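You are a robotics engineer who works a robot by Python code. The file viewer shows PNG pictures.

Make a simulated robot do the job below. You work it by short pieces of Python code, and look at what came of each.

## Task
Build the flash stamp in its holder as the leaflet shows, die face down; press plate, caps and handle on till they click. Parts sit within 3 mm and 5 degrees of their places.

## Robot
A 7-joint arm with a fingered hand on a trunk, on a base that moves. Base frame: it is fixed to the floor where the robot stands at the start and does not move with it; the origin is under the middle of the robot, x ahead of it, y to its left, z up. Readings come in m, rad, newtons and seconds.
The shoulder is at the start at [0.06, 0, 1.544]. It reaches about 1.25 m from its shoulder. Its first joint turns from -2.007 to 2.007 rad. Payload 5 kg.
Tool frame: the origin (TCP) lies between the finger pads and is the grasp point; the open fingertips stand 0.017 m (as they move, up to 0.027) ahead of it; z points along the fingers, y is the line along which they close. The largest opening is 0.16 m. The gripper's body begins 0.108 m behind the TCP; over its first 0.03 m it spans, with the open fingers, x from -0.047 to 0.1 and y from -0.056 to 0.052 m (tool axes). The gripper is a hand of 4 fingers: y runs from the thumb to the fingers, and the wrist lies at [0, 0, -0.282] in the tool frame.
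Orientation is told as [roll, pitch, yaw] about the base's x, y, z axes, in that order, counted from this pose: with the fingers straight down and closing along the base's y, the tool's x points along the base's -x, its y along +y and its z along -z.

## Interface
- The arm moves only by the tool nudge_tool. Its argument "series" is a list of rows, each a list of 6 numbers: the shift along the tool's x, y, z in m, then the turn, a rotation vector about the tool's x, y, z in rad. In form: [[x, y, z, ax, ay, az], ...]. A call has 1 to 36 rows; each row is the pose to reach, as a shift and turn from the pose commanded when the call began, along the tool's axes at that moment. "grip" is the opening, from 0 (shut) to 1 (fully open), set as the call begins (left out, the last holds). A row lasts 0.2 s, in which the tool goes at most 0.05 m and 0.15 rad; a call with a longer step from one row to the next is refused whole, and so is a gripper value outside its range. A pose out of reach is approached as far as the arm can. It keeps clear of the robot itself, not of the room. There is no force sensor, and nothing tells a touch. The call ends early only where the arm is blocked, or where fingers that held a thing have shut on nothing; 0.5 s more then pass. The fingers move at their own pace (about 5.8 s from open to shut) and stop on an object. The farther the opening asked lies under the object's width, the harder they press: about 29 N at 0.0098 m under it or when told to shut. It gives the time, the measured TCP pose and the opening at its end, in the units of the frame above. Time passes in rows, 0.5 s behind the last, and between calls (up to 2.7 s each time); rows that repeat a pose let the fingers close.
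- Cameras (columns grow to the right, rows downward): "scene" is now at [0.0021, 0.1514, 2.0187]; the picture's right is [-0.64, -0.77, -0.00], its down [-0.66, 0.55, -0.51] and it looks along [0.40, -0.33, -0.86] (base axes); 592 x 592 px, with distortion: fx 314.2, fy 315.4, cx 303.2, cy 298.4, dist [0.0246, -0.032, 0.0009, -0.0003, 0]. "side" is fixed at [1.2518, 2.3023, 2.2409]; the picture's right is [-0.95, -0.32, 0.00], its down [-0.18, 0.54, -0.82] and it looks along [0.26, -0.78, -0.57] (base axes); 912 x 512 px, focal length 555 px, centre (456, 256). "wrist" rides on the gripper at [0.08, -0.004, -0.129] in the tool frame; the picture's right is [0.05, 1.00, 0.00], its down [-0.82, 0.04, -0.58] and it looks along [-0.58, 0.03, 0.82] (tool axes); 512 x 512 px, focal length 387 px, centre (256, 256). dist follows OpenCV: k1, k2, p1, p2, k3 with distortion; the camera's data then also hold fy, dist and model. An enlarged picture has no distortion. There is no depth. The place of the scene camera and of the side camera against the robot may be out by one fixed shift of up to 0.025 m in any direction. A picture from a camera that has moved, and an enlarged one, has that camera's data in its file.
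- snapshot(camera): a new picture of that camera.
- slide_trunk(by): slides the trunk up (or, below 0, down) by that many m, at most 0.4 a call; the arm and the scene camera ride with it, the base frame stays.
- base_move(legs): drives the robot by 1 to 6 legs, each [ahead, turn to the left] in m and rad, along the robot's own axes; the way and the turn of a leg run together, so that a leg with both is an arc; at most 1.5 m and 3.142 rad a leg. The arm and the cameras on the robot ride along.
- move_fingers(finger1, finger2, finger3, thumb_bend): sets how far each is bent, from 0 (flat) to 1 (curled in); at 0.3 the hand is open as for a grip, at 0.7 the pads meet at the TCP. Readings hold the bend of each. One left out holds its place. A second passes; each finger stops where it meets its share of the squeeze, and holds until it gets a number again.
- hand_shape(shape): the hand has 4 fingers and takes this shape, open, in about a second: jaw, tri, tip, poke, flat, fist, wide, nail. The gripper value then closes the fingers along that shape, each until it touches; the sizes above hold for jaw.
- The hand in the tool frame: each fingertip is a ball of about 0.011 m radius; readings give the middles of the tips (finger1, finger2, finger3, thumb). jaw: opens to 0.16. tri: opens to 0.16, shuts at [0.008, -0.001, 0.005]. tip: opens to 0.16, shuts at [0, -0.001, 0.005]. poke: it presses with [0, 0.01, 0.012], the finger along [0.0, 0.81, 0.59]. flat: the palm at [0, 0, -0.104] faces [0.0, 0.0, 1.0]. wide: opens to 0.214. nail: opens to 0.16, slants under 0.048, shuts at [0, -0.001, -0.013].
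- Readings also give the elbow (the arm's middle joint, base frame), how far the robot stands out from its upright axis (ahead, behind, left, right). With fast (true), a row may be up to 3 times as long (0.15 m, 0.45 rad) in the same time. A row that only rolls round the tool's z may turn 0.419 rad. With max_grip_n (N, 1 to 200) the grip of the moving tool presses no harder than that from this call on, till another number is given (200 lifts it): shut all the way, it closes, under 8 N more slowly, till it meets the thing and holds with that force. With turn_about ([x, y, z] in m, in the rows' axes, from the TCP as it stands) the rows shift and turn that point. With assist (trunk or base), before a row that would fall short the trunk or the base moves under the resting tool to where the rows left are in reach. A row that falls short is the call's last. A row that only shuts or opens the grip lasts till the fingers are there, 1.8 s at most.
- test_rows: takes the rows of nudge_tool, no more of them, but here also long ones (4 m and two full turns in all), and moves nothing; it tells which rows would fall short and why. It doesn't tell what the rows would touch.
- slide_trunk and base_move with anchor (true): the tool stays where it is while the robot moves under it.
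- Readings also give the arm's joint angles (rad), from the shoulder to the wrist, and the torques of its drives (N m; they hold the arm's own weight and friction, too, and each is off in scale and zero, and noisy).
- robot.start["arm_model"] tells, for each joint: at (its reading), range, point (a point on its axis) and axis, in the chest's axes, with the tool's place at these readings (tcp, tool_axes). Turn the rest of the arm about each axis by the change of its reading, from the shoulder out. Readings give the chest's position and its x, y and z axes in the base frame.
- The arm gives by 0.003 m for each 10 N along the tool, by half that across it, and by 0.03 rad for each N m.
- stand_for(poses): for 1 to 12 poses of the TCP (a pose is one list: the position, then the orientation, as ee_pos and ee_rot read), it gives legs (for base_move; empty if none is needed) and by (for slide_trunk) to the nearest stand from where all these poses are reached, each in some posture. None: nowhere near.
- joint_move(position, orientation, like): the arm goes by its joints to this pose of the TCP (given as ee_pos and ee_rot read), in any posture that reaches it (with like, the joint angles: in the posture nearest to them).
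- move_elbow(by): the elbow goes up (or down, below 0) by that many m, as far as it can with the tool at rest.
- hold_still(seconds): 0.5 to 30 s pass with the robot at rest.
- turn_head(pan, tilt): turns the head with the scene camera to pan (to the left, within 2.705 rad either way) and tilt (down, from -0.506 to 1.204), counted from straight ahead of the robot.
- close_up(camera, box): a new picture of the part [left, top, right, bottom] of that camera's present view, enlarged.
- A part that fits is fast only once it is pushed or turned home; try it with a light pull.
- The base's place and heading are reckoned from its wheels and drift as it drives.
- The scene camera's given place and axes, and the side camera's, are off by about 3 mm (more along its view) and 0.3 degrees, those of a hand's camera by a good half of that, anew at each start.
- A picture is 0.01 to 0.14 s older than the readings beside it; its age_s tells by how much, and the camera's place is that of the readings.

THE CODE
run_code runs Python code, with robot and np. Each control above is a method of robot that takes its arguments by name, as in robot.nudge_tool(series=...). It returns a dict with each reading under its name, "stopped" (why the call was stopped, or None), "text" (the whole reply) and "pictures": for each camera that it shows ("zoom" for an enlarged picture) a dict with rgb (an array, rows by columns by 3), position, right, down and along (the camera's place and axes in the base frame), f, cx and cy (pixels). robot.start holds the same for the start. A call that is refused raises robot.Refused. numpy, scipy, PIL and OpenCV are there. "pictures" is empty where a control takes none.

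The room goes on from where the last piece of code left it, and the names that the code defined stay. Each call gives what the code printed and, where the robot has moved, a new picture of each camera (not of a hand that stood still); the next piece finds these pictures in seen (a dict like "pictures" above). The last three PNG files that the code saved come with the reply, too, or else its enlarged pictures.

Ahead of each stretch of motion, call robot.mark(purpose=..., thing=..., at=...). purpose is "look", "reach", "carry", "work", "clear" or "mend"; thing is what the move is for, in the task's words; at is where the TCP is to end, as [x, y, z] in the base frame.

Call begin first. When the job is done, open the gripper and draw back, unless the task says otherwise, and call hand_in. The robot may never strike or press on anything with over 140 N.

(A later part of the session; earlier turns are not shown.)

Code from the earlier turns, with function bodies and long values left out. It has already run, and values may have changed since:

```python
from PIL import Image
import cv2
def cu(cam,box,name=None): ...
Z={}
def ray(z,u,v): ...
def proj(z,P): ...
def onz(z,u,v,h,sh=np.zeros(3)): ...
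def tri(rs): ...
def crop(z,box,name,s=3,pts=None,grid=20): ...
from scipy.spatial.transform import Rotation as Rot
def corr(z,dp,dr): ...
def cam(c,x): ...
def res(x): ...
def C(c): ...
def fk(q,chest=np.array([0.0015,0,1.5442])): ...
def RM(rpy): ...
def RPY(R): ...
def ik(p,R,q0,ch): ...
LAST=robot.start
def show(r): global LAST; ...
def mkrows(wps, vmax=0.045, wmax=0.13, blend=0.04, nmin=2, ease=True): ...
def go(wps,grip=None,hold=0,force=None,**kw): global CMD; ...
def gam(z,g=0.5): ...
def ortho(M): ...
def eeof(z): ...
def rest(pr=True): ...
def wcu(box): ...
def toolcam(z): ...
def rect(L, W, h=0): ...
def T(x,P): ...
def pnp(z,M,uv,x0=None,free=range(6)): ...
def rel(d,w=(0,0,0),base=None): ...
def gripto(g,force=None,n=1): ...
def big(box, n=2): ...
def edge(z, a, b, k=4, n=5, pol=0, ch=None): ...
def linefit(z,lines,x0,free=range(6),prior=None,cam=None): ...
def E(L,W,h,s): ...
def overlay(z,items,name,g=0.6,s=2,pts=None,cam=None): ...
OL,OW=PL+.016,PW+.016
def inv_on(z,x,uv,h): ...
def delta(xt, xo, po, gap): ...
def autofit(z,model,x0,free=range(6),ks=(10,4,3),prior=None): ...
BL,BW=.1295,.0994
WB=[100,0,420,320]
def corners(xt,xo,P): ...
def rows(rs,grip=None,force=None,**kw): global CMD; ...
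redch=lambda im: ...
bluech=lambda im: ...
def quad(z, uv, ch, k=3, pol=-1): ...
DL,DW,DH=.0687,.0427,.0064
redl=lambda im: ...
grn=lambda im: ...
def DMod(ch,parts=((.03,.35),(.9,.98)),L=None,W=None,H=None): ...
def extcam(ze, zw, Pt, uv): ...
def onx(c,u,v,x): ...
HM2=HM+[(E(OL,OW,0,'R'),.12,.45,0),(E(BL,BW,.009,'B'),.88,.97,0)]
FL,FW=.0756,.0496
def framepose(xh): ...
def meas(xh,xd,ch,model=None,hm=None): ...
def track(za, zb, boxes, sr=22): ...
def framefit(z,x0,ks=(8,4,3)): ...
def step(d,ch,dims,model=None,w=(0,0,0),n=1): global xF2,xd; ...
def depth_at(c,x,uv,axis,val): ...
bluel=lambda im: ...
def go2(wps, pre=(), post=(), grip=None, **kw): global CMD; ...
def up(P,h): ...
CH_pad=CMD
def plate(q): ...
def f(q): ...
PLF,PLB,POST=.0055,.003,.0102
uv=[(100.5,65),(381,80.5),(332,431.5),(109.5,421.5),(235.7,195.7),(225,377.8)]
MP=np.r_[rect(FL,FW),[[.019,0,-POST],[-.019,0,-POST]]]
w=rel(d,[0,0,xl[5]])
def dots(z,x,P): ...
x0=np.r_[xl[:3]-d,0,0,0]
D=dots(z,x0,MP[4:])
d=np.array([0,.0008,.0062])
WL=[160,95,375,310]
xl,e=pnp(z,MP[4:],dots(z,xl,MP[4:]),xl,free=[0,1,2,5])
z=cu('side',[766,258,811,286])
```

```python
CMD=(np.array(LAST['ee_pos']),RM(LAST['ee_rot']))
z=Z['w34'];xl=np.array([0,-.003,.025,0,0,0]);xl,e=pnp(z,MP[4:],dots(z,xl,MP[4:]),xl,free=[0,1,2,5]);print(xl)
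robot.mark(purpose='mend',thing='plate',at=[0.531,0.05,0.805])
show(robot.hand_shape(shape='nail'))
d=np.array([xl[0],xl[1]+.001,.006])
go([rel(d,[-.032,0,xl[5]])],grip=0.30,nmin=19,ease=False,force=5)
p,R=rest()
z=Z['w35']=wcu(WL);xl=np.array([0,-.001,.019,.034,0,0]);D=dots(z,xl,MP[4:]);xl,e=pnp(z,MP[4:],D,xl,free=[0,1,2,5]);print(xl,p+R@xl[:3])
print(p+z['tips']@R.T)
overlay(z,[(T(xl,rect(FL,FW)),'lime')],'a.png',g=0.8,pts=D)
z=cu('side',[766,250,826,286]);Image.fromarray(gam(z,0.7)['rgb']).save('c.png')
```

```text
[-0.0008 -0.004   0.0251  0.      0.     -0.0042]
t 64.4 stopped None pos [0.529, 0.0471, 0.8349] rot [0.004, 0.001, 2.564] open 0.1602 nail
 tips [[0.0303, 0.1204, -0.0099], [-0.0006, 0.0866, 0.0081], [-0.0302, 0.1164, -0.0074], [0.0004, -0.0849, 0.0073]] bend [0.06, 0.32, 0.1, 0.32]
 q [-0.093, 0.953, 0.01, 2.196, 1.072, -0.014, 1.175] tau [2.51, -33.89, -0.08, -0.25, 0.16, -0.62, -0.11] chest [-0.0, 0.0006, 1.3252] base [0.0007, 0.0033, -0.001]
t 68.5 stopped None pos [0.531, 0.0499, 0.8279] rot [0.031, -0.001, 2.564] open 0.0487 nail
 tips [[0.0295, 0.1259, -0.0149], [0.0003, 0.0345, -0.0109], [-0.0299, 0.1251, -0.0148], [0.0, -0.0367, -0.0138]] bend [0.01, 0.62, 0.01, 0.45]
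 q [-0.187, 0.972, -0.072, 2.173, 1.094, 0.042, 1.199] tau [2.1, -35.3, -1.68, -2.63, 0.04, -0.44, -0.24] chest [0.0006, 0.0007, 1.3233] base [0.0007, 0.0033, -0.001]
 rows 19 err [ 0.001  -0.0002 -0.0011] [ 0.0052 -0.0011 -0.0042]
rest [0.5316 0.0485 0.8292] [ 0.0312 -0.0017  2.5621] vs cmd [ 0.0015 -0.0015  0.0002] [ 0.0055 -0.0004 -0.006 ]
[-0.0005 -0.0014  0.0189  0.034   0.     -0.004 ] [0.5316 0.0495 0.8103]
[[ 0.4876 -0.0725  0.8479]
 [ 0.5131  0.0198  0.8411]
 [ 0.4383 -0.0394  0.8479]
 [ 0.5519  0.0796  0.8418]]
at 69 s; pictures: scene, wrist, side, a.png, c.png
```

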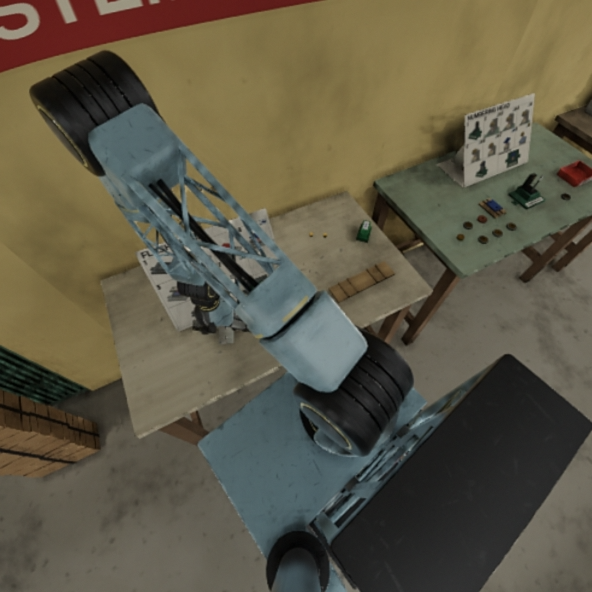

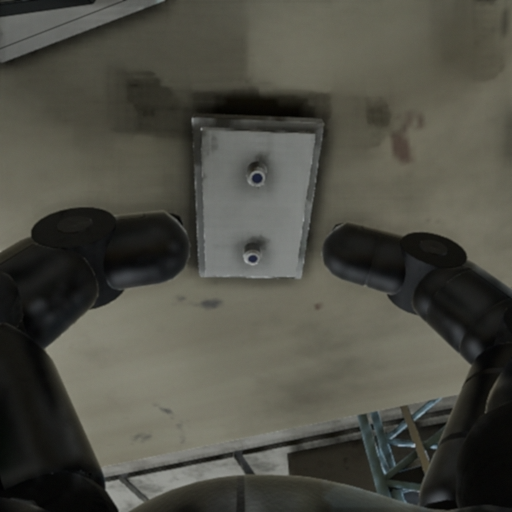

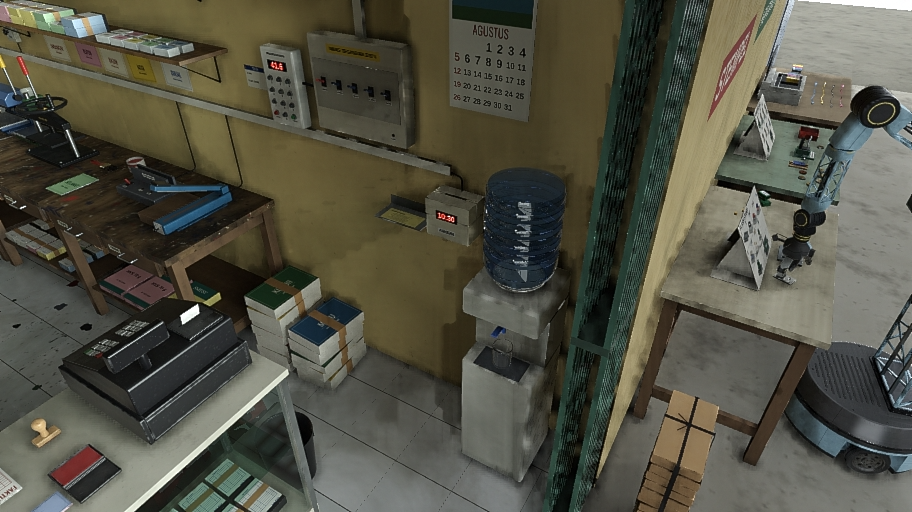

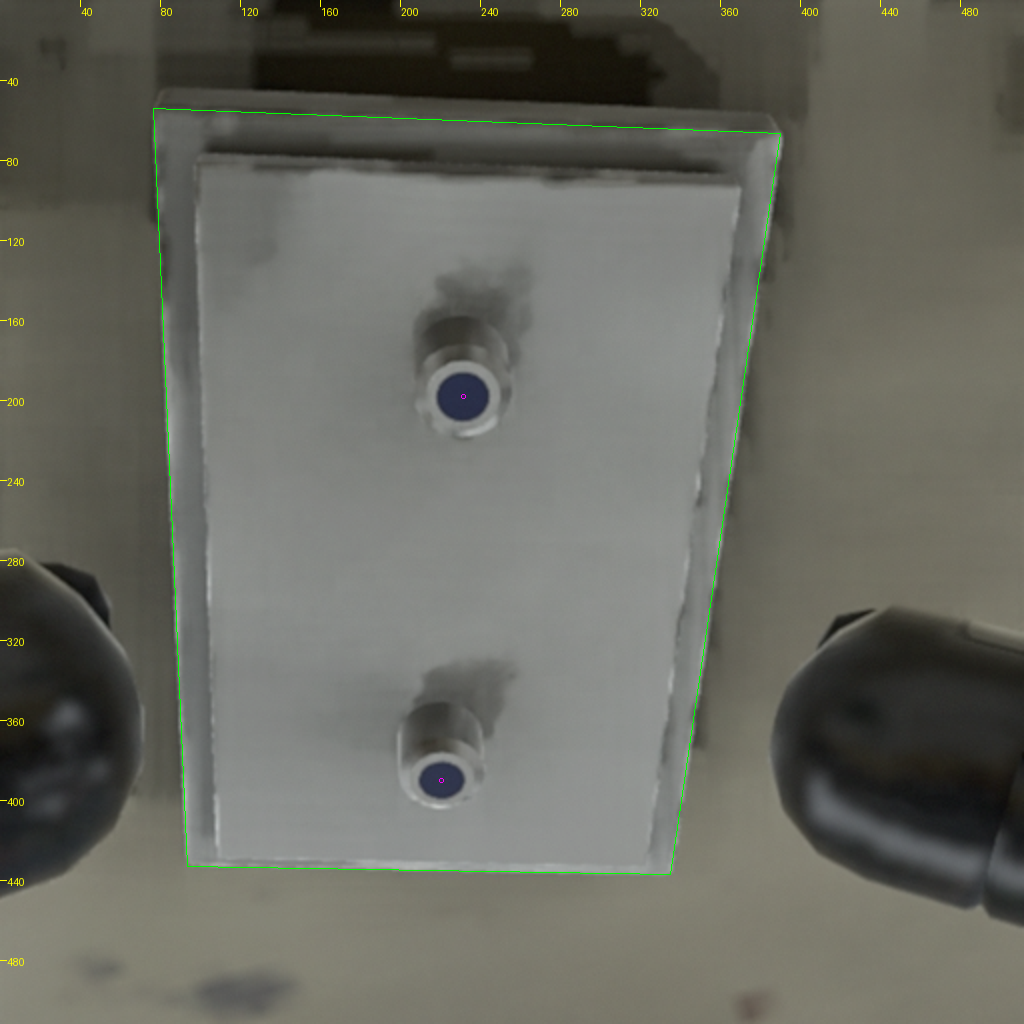

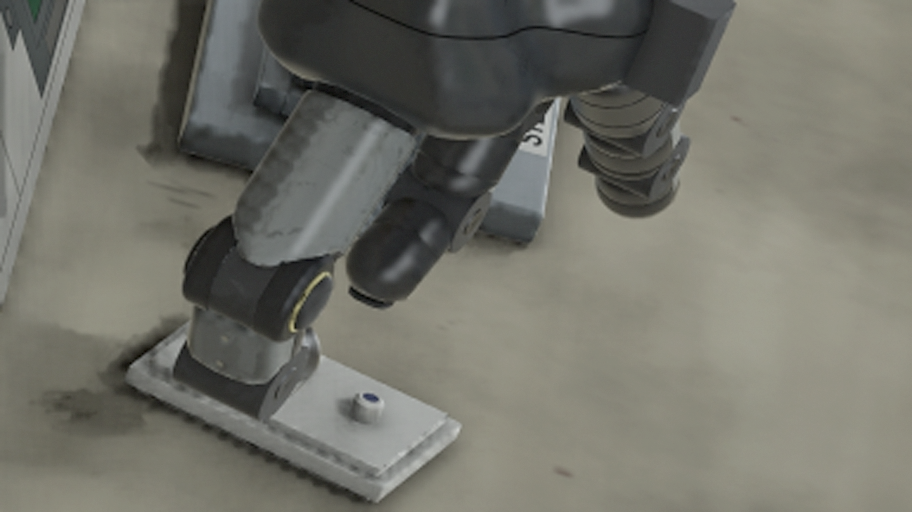

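```python
d=np.array([-.0003,-.0005,.0244])
go([rel(d,[0,0,-.003])],vmax=0.009)
WL=[160,110,375,325]
def platefit(z,x0,free=(0,1,2,5)):
    D=dots(z,x0,MP[4:]);x,e=pnp(z,MP[4:],D,x0,free=free);return x
z=Z['w36']=wcu(WL);xl=platefit(z,np.r_[xl[:3]-d,.034,0,0]);print(xl)
overlay(z,[(T(xl,rect(FL,FW)),'lime')],'a.png',g=0.8)
z=cu('side',[766,250,826,286]);Image.fromarray(gam(z,0.7)['rgb']).save('c.png')
```

```text
t 69.9 stopped None pos [0.5304, 0.0505, 0.8035] rot [0.031, 0.0, 2.575] open 0.0487 nail
 tips [[0.0295, 0.1259, -0.0149], [0.0003, 0.0345, -0.0109], [-0.0299, 0.1251, -0.0148], [0.0, -0.0367, -0.0138]] bend [0.01, 0.62, 0.01, 0.45]
 q [-0.133, 1.023, -0.012, 2.149, 1.084, -0.016, 1.18] tau [2.29, -35.72, 1.22, -2.19, 0.3, -0.44, -0.11] chest [0.0005, 0.0004, 1.3233] base [0.0007, 0.0033, -0.001]
 rows 5 err [ 0.0008  0.0006 -0.0011] [ 0.0047 -0.002   0.0038]
[ 0.     -0.0007 -0.0054  0.034   0.      0.0058]
at 70 s; pictures: scene, wrist, side, a.png, c.png
```

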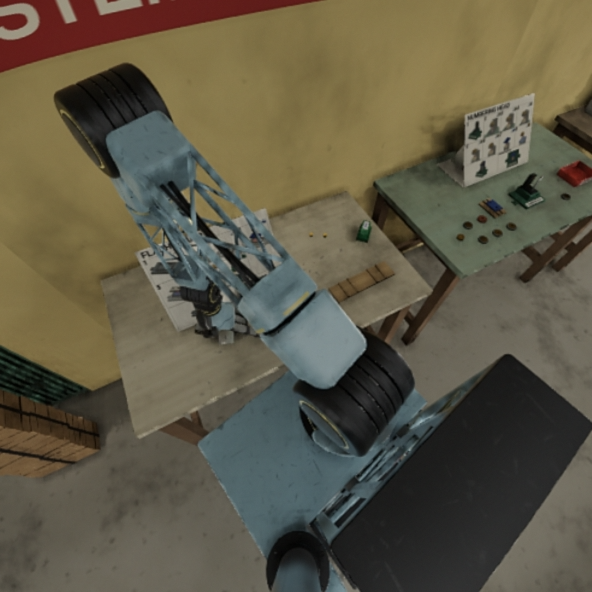

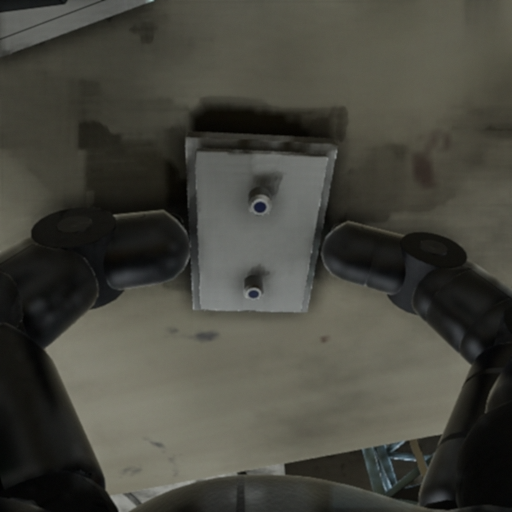

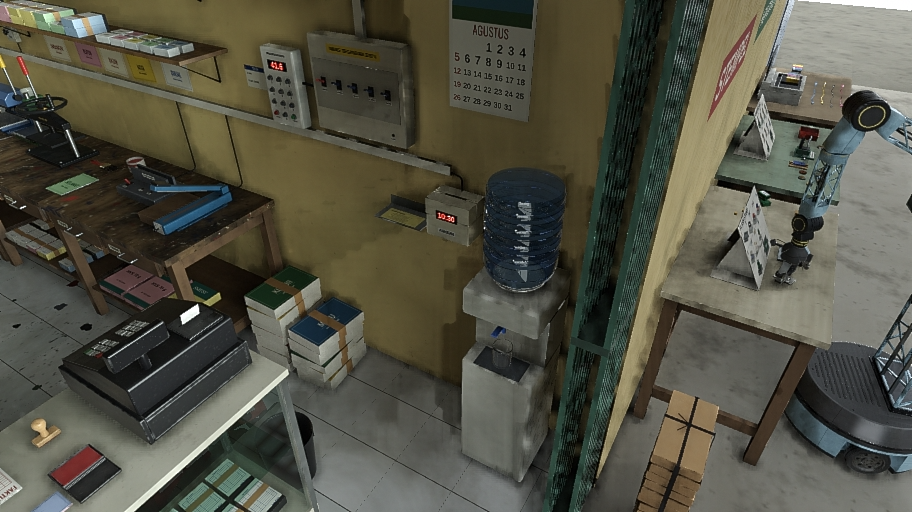

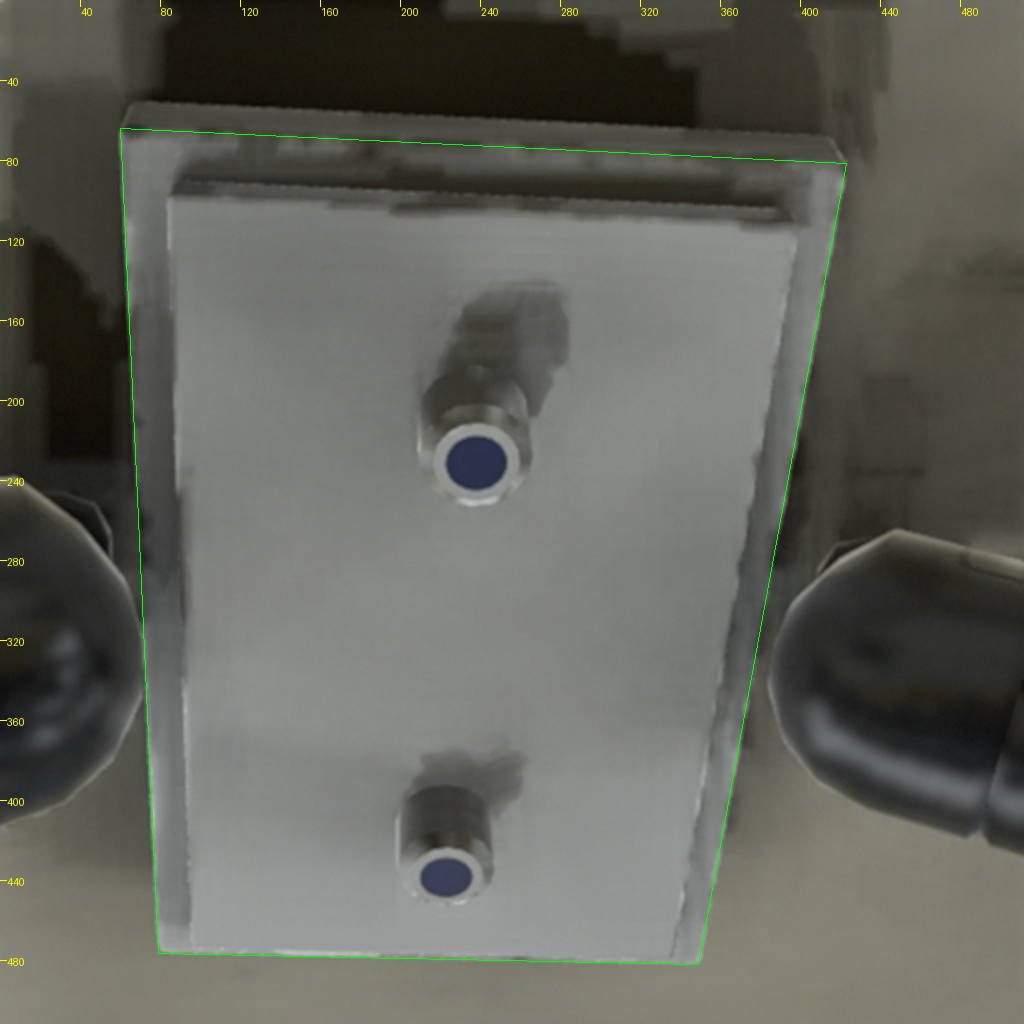

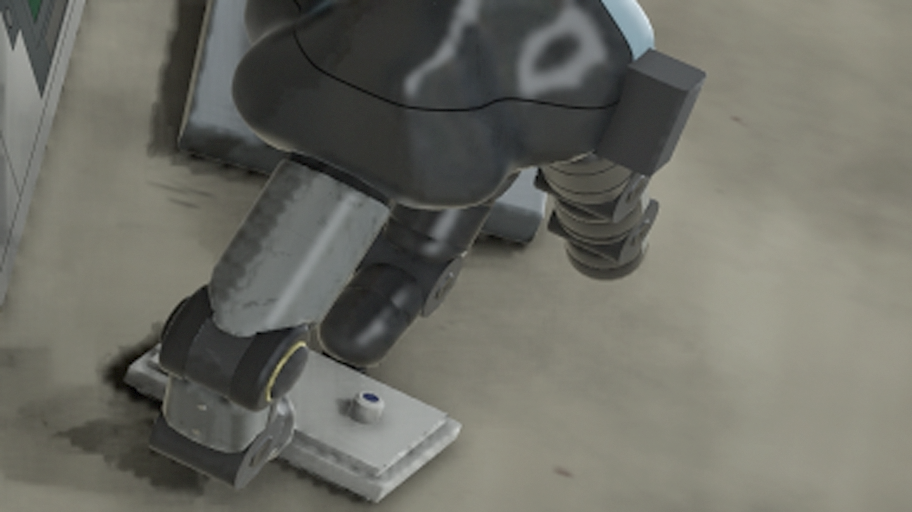

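```python
gripto(0.2,force=5)
z=Z['w37']=wcu(WL);xl=platefit(z,xl);print(xl)
overlay(z,[(T(xl,rect(FL,FW)),'lime')],'a.png',g=0.7)
```

```text
t 71.0 stopped None pos [0.5302, 0.0502, 0.8054] rot [0.031, 0.0, 2.575] open 0.0402 nail
 tips [[0.0302, 0.1184, -0.0092], [-0.0002, 0.032, -0.0106], [-0.0301, 0.1166, -0.0073], [-0.0005, -0.033, -0.0138]] bend [0.08, 0.64, 0.08, 0.5]
 q [-0.133, 1.021, -0.012, 2.149, 1.084, -0.016, 1.18] tau [1.54, -35.36, 0.78, -1.67, 0.3, -0.7, -0.05] chest [0.0005, 0.0003, 1.3233] base [0.0007, 0.0033, -0.001]
[-0.0001 -0.     -0.0047  0.034   0.      0.002 ]
at 71 s; pictures: scene, wrist, side, a.png
```

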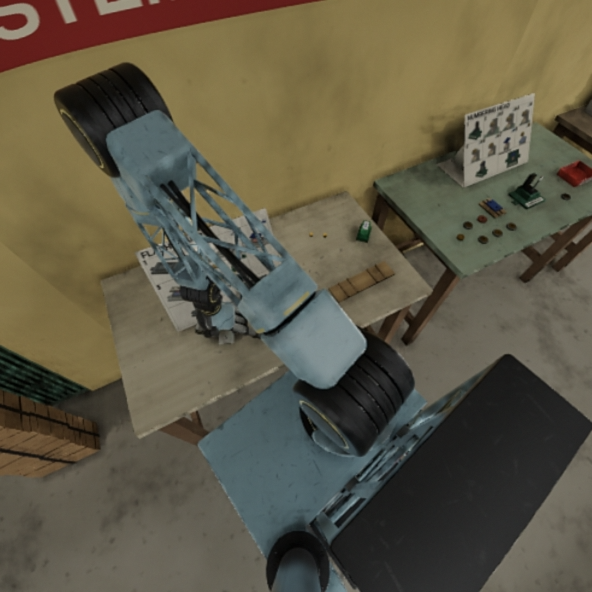

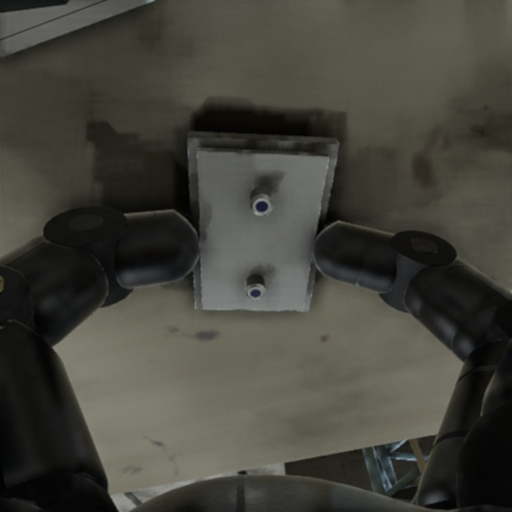

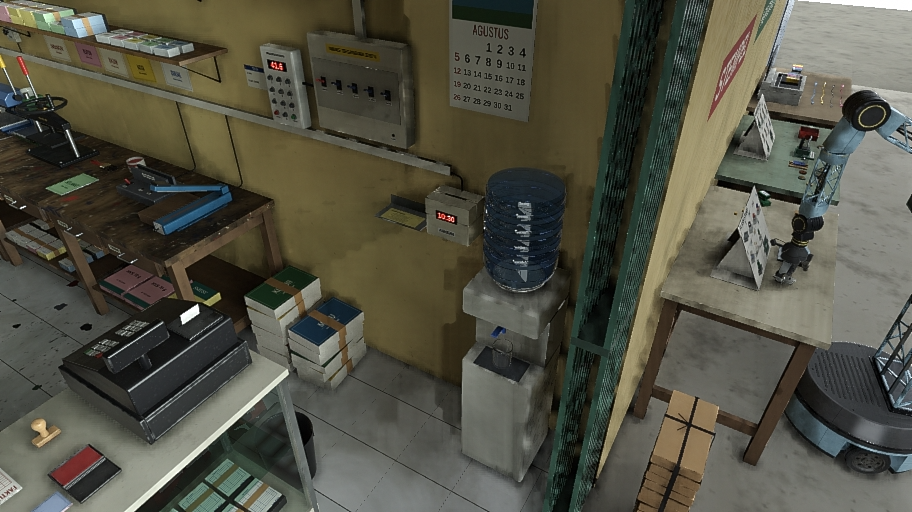

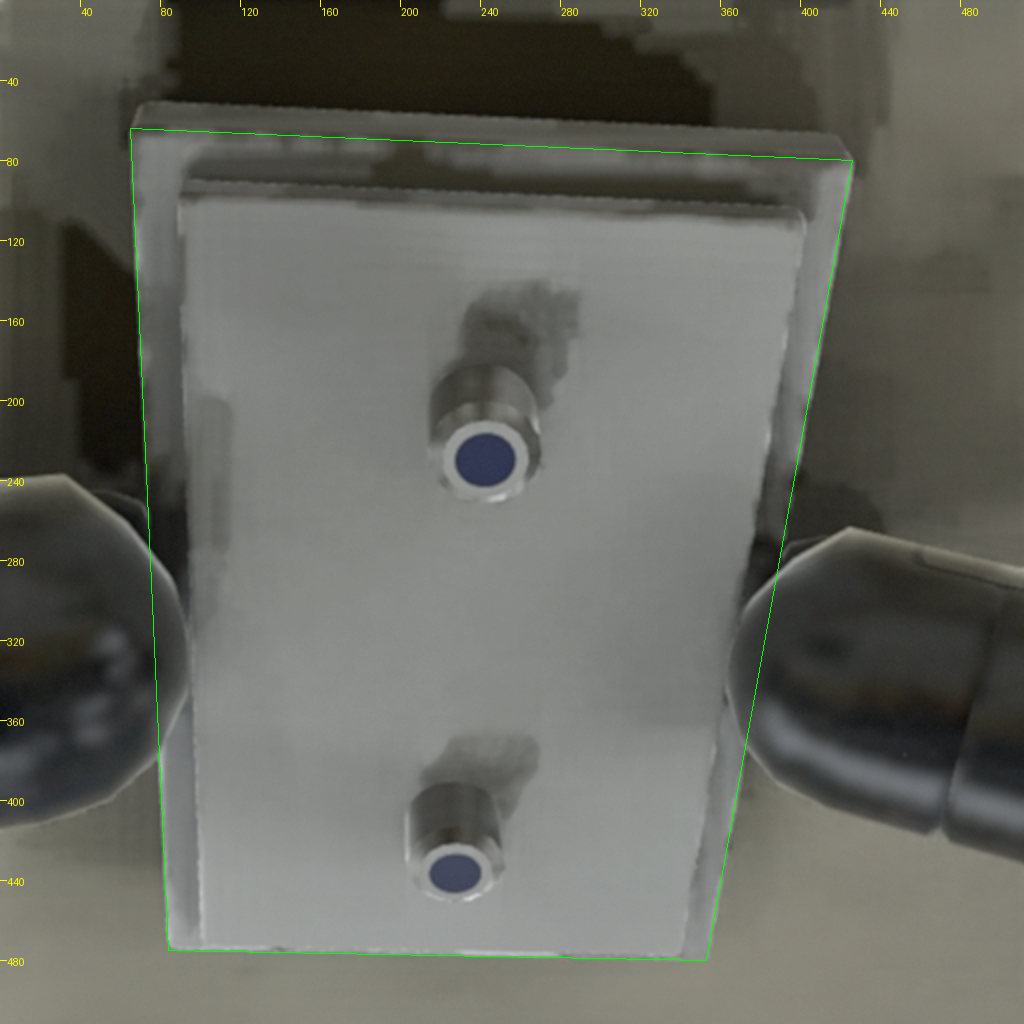

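```python
robot.mark(purpose='carry',thing='plate',at=[0.481,-0.1455,0.835])
r=rows([[0,0,-.004],[0,0,-.010],[0,0,-.016]])
z=Z['w38']=wcu(WL);xl=platefit(z,xl);print(xl)
overlay(z,[(T(xl,rect(FL,FW)),'lime')],'a.png',g=0.7)
z=cu('side',[766,250,826,286]);Image.fromarray(gam(z,0.7)['rgb']).save('c.png')
```

```text
t 72.1 stopped None pos [0.5297, 0.0494, 0.8207] rot [0.036, 0.002, 2.571] open 0.0401 nail
 tips [[0.0298, 0.1008, 0.0023], [-0.0002, 0.032, -0.0114], [-0.0297, 0.1022, 0.001], [0.001, -0.0326, -0.0126]] bend [0.22, 0.64, 0.2, 0.5]
 q [-0.173, 0.988, -0.054, 2.166, 1.094, 0.021, 1.19] tau [1.59, -35.15, -0.19, -2.42, 0.16, -0.47, -0.09] chest [0.0002, 0.0009, 1.3234] base [0.0007, 0.0033, -0.001]
[-0.0001  0.0003 -0.0045  0.034   0.      0.0021]
at 72 s; pictures: scene, wrist, side, a.png, c.png
```

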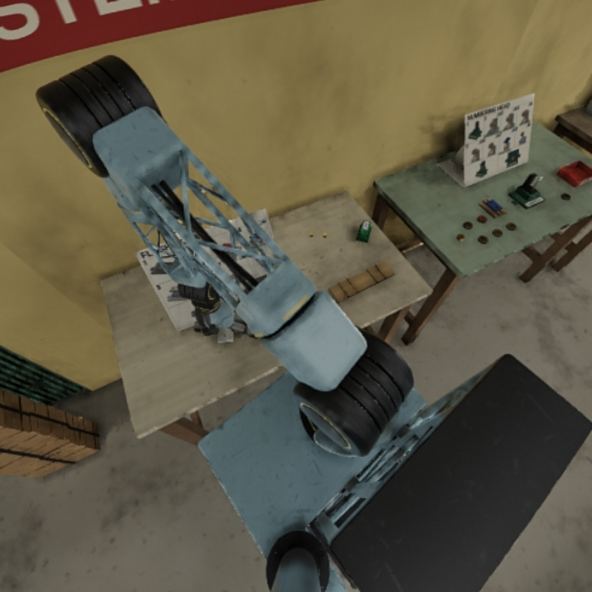

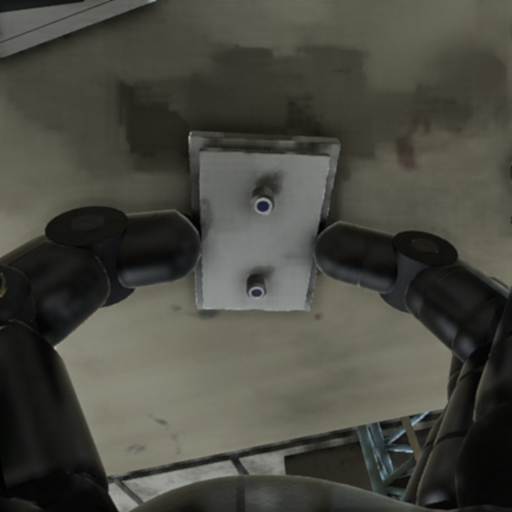

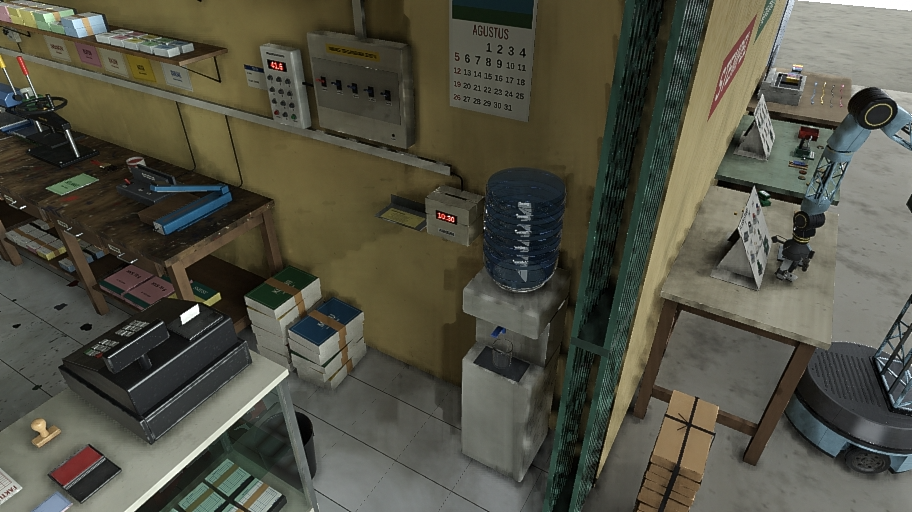

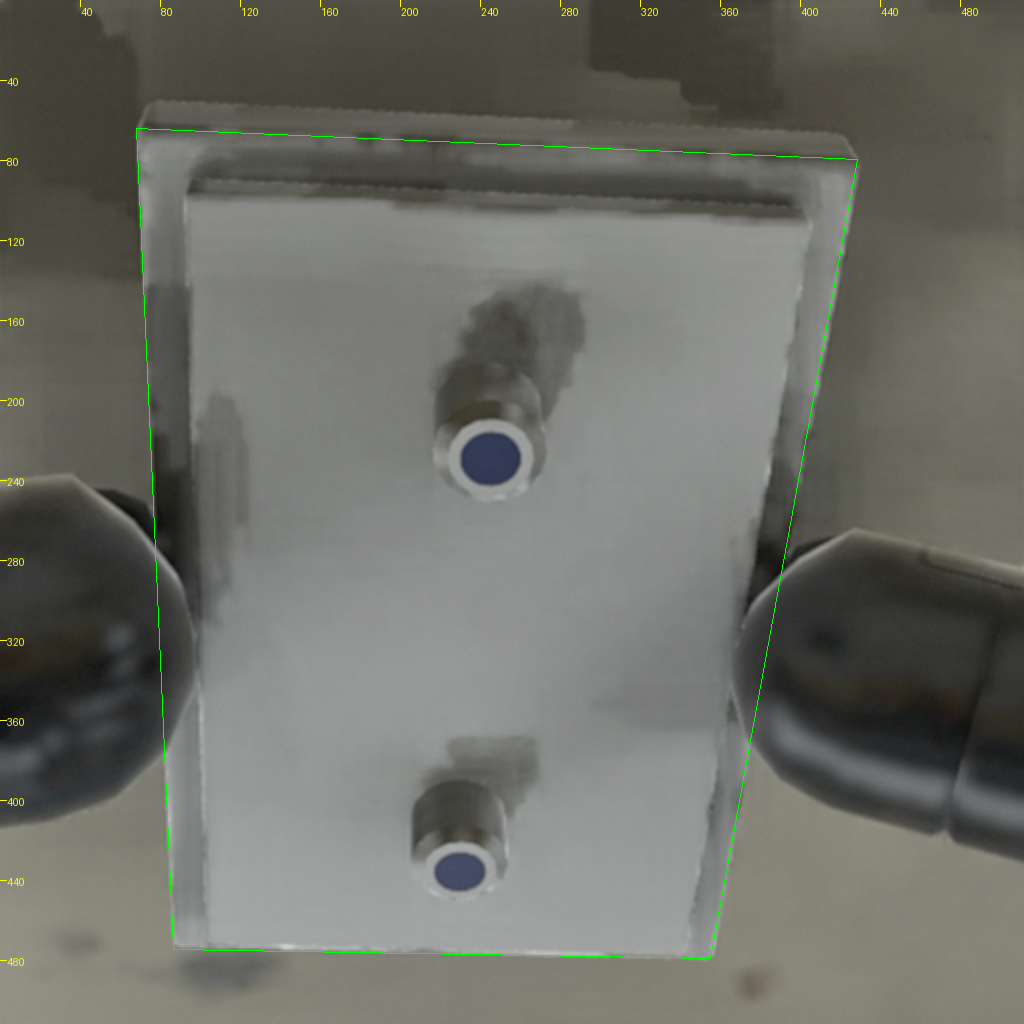

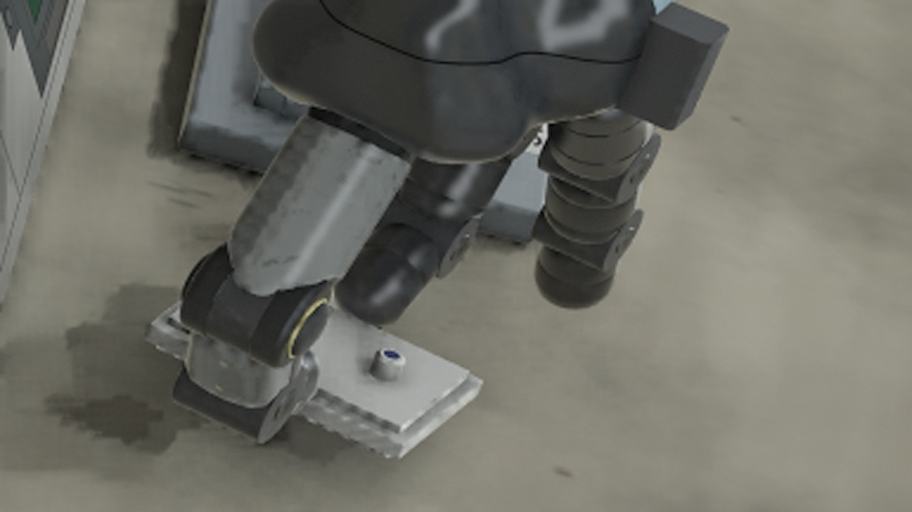

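```python
xt=np.array([-.0006,-.0006,-.0008,-.003,-.002,0])
d,wv=delta(xt,xl,[0,0,.009],.006);print(d,wv)
w=rel(d,wv,base=CH_pad);p=CMD[0]
go2([([p[0],p[1],0.875],CMD[1]),([w[0][0]+0.002,w[0][1]+0.008,0.878],w[1]),up(w,.010)],pre=[up(CMD,.008)],post=[up(w,.004),w],vmax=0.03,wmax=0.13,blend=0.02)
z=Z['f']=wcu([155,100,380,325]);xl=platefit(z,xl);print('plate',xl)
zh=Z['h']=wcu(WB)
FO=np.array([.0004,-.0002,-.0112])
pr=lambda x:[(x[3]-.034)/.003,(x[4]+.001)/.003]
xh,e,p2=autofit(zh,HM2[:7]+HM2[9:10],[-.0005,0,.0217,.034,-.001,0],ks=(12,4),free=[0,1,2,5])
xh,e,p2=autofit(zh,HM2,xh,ks=(4,3),prior=pr);print(framepose(xh),e)
c=corners(framepose(xh),xl,rect(DL,DW,.009))*1000;print(c,c.mean(0))
overlay(zh,[],'a.png',g=0.6,pts=p2)
overlay(z,[(T(framepose(xh),rect(FL,FW)),'lime'),(T(xl,rect(FL,FW)),'red')],'b.png',g=0.5)
z=cu('side',[778,236,818,258]);Image.fromarray(gam(z,0.6)['rgb']).save('c.png')
```

```text
[-0.0005 -0.0008 -0.0113] [-0.037  -0.002  -0.0022]
t 76.1 stopped None pos [0.4794, -0.1469, 0.845] rot [0.032, -0.002, 1.363] open 0.0401 nail
 tips [[0.0304, 0.1002, 0.0021], [-0.0002, 0.032, -0.0114], [-0.0298, 0.0999, 0.0005], [0.001, -0.0326, -0.0126]] bend [0.23, 0.64, 0.23, 0.5]
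 q [0.099, 0.953, -0.246, 2.246, 1.63, 0.201, 1.466] tau [1.86, -35.18, -2.44, -1.64, 0.2, -0.45, 0.02] chest [0.0002, 0.0008, 1.3236] base [0.0007, 0.0033, -0.001]
 rows 16 err [-0.002  -0.0015  0.0013]
plate [-0.0002  0.0004 -0.0043  0.034   0.      0.0015]
[-0.0019 -0.0013  0.0121  0.0333  0.0087  0.0032] 0.7214329188045064
[[ 36.1521 -20.3558  -7.2059]
 [ 36.2143  22.3441  -7.1756]
 [-32.483   22.4446  -7.7756]
 [-32.5452 -20.2554  -7.8059]] [ 1.8345  1.0444 -7.4908]
at 76 s; pictures: scene, wrist, side, a.png, b.png, c.png
```

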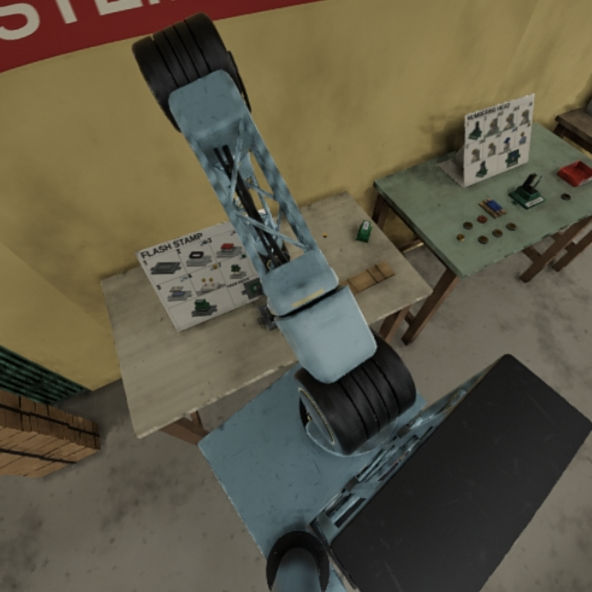

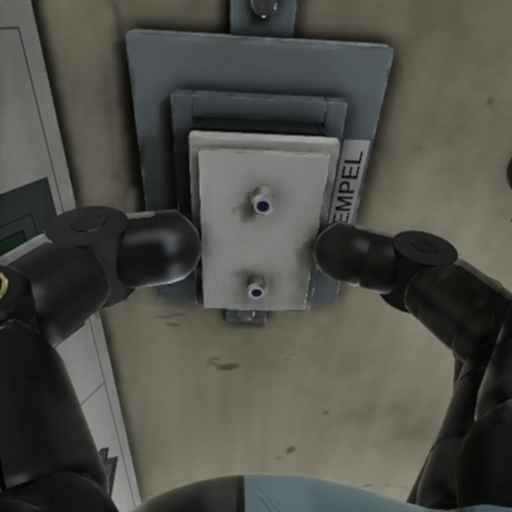

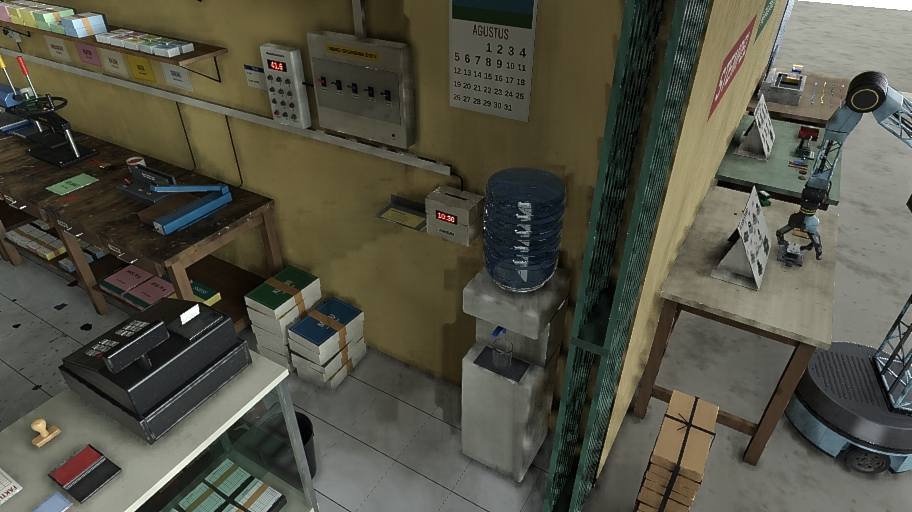

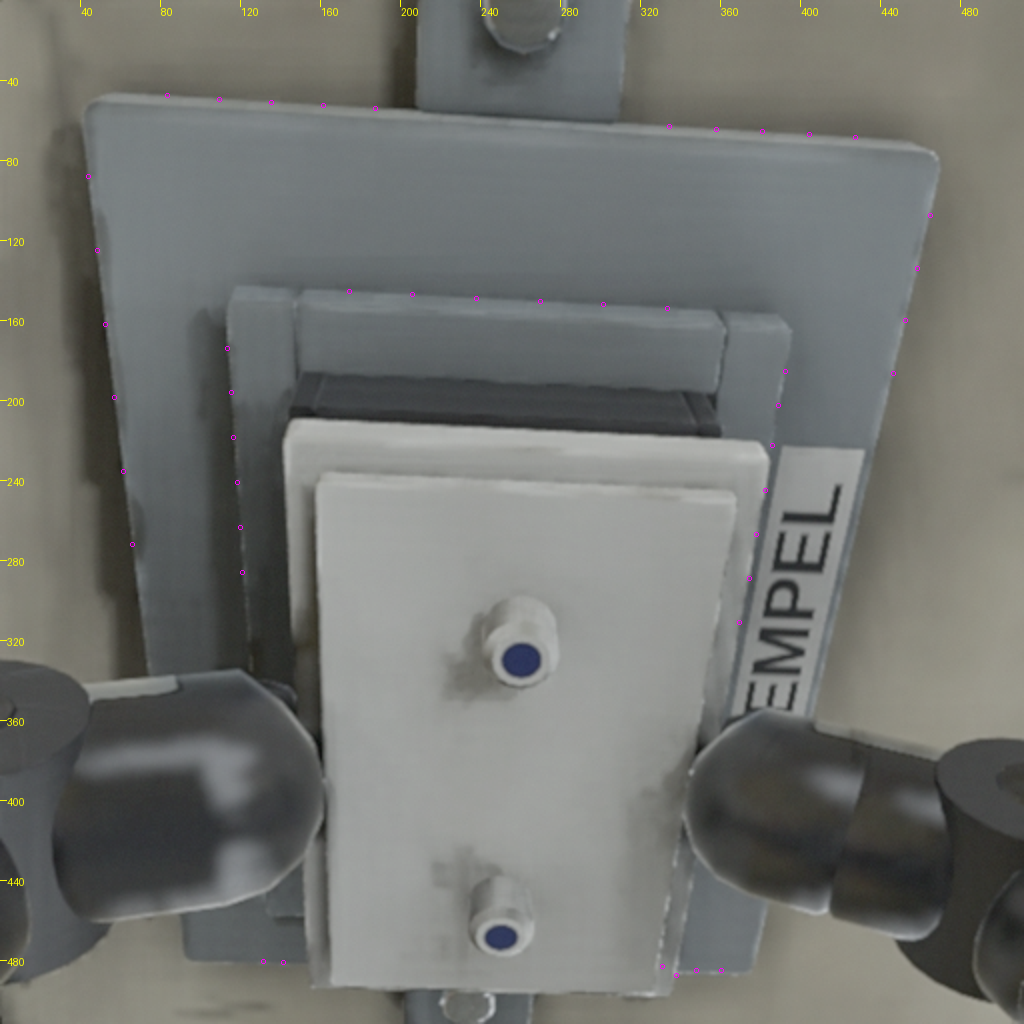

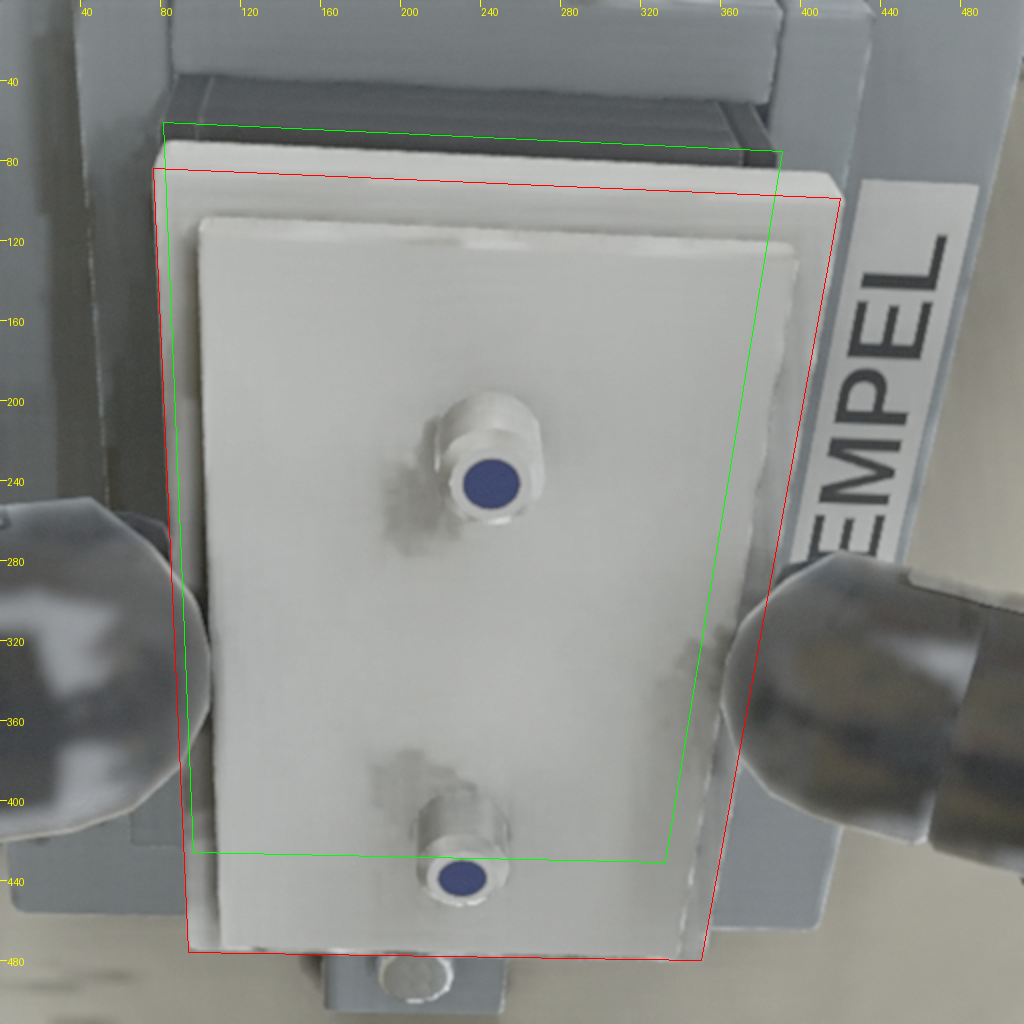

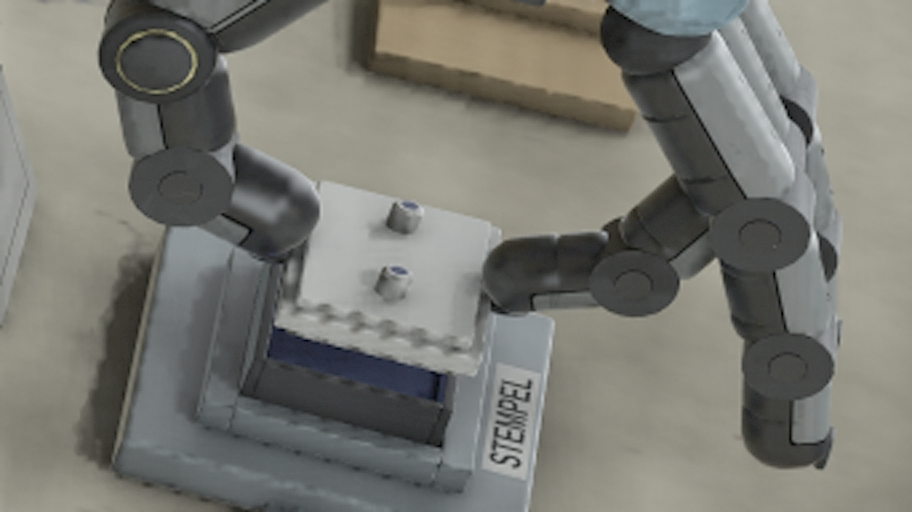

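```python
HM3=[(E(BL,BW,.009,'L'),.03,.5,0),(E(BL,BW,.009,'R'),.03,.24,0),(E(BL,BW,.019,'T'),.05,.36,0),(E(BL,BW,.019,'T'),.66,.95,0),
    (E(OL,OW,0,'L'),.03,.45,0),(E(OL,OW,0,'R'),.03,.14,0),(E(OL,OW,.008,'T'),.15,.85,0),(E(BL,BW,.009,'B'),.03,.16,-1),(E(BL,BW,.009,'B'),.89,.975,0),
    (E(BL,BW,.009,'R'),.9,.985,0)]
WB2=[95,5,425,335]
def platefull(z,x):
    x=platefit(z,x);D=dots(z,x,MP[4:]);ls=[]
    for AB,t0,t1,pol in[(E(FL,FW,.0004,'L'),.03,.36,-1),(E(FL,FW,.0004,'L'),.85,.97,-1),(E(FL,FW,.0004,'R'),.03,.36,0),(E(FL,FW,.0004,'R'),.85,.97,-1),(E(FL,FW,.0052,'T'),.08,.92,-1)]:
        a,b=proj(toolcam(z),T(x,np.array([AB[0]+(AB[1]-AB[0])*t for t in(t0,t1)])));ls.append((AB,edge(z,a,b,k=3,n=4 if t1-t0>.2 else 2,pol=0)))
    x,e=linefit(z,ls,x,prior=lambda x:list(((proj(toolcam(z),T(x,MP[4:]))-D)*2).ravel())+[(x[3]-.034)/.01,(x[4])/.01])
    return x,e
def measP():
    global xl,xh
    z=Z['f']=wcu([155,100,380,325]);xl,e=platefull(z,xl);print('plate',xl,e)
    zh=Z['h']=wcu(WB2)
    xh,e,p2=autofit(zh,HM3[:7],xh,ks=(10,4),free=[0,1,2,5])
    xh,e,p2=autofit(zh,HM3,xh,ks=(4,3),prior=pr);print('frame',framepose(xh),e)
    c=corners(framepose(xh),xl,rect(DL,DW,.009))*1000;print(c,c.mean(0))
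    overlay(zh,[],'a.png',g=0.6,pts=p2)
    overlay(z,[(T(framepose(xh),rect(FL,FW)),'lime')],'b.png',g=0.5)
    z=cu('side',[778,236,818,258]);Image.fromarray(gam(z,0.6)['rgb']).save('c.png')
    return c.mean(0)/1000
def hmove(d,n=1):
    global xh
    d=Rot.from_rotvec(xh[3:]).apply(d);r=rows([d*(i+1)/n for i in range(n)]);xh=xh.copy();xh[:3]-=d;return r
c=measP()
hmove([-c[0]*.75,-c[1]*.75,-c[2]-.0025],2)
c=measP()
```

```text
plate [ 0.0006  0.0004 -0.0054  0.025   0.0093  0.0008] 0.3904480578332011
frame [-0.0017 -0.0012  0.0117  0.0351  0.0003  0.0033] 0.7087184208678401
[[ 36.7329 -20.3559  -8.1989]
 [ 36.8466  22.3418  -8.63  ]
 [-31.8504  22.531   -8.0189]
 [-31.9642 -20.1666  -7.5878]] [ 2.4412  1.0876 -8.1089]
t 76.8 stopped None pos [0.4824, -0.143, 0.8368] rot [0.032, -0.002, 1.363] open 0.0401 nail
 tips [[0.0304, 0.1002, 0.0021], [-0.0002, 0.032, -0.0114], [-0.0298, 0.0999, 0.0005], [0.001, -0.0326, -0.0126]] bend [0.23, 0.64, 0.23, 0.5]
 q [0.096, 0.969, -0.241, 2.236, 1.655, 0.201, 1.452] tau [1.76, -35.15, -3.0, -0.99, 0.23, -0.47, -0.04] chest [0.0002, 0.001, 1.3236] base [0.0007, 0.0033, -0.001]
plate [ 0.0006  0.0004 -0.0054  0.0253  0.0093  0.0008] 0.38343921446507984
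frame [ 0.0015  0.0009  0.0047  0.0355 -0.0005  0.0024] 0.8348632525447365
[[ 33.5002 -22.1385  -1.191 ]
 [ 33.5719  20.5591  -1.6306]
 [-35.1247  20.6814  -0.9582]
 [-35.1964 -22.0162  -0.5186]] [-0.8123 -0.7286 -1.0746]
at 77 s; pictures: scene, wrist, side, a.png, b.png, c.png
```

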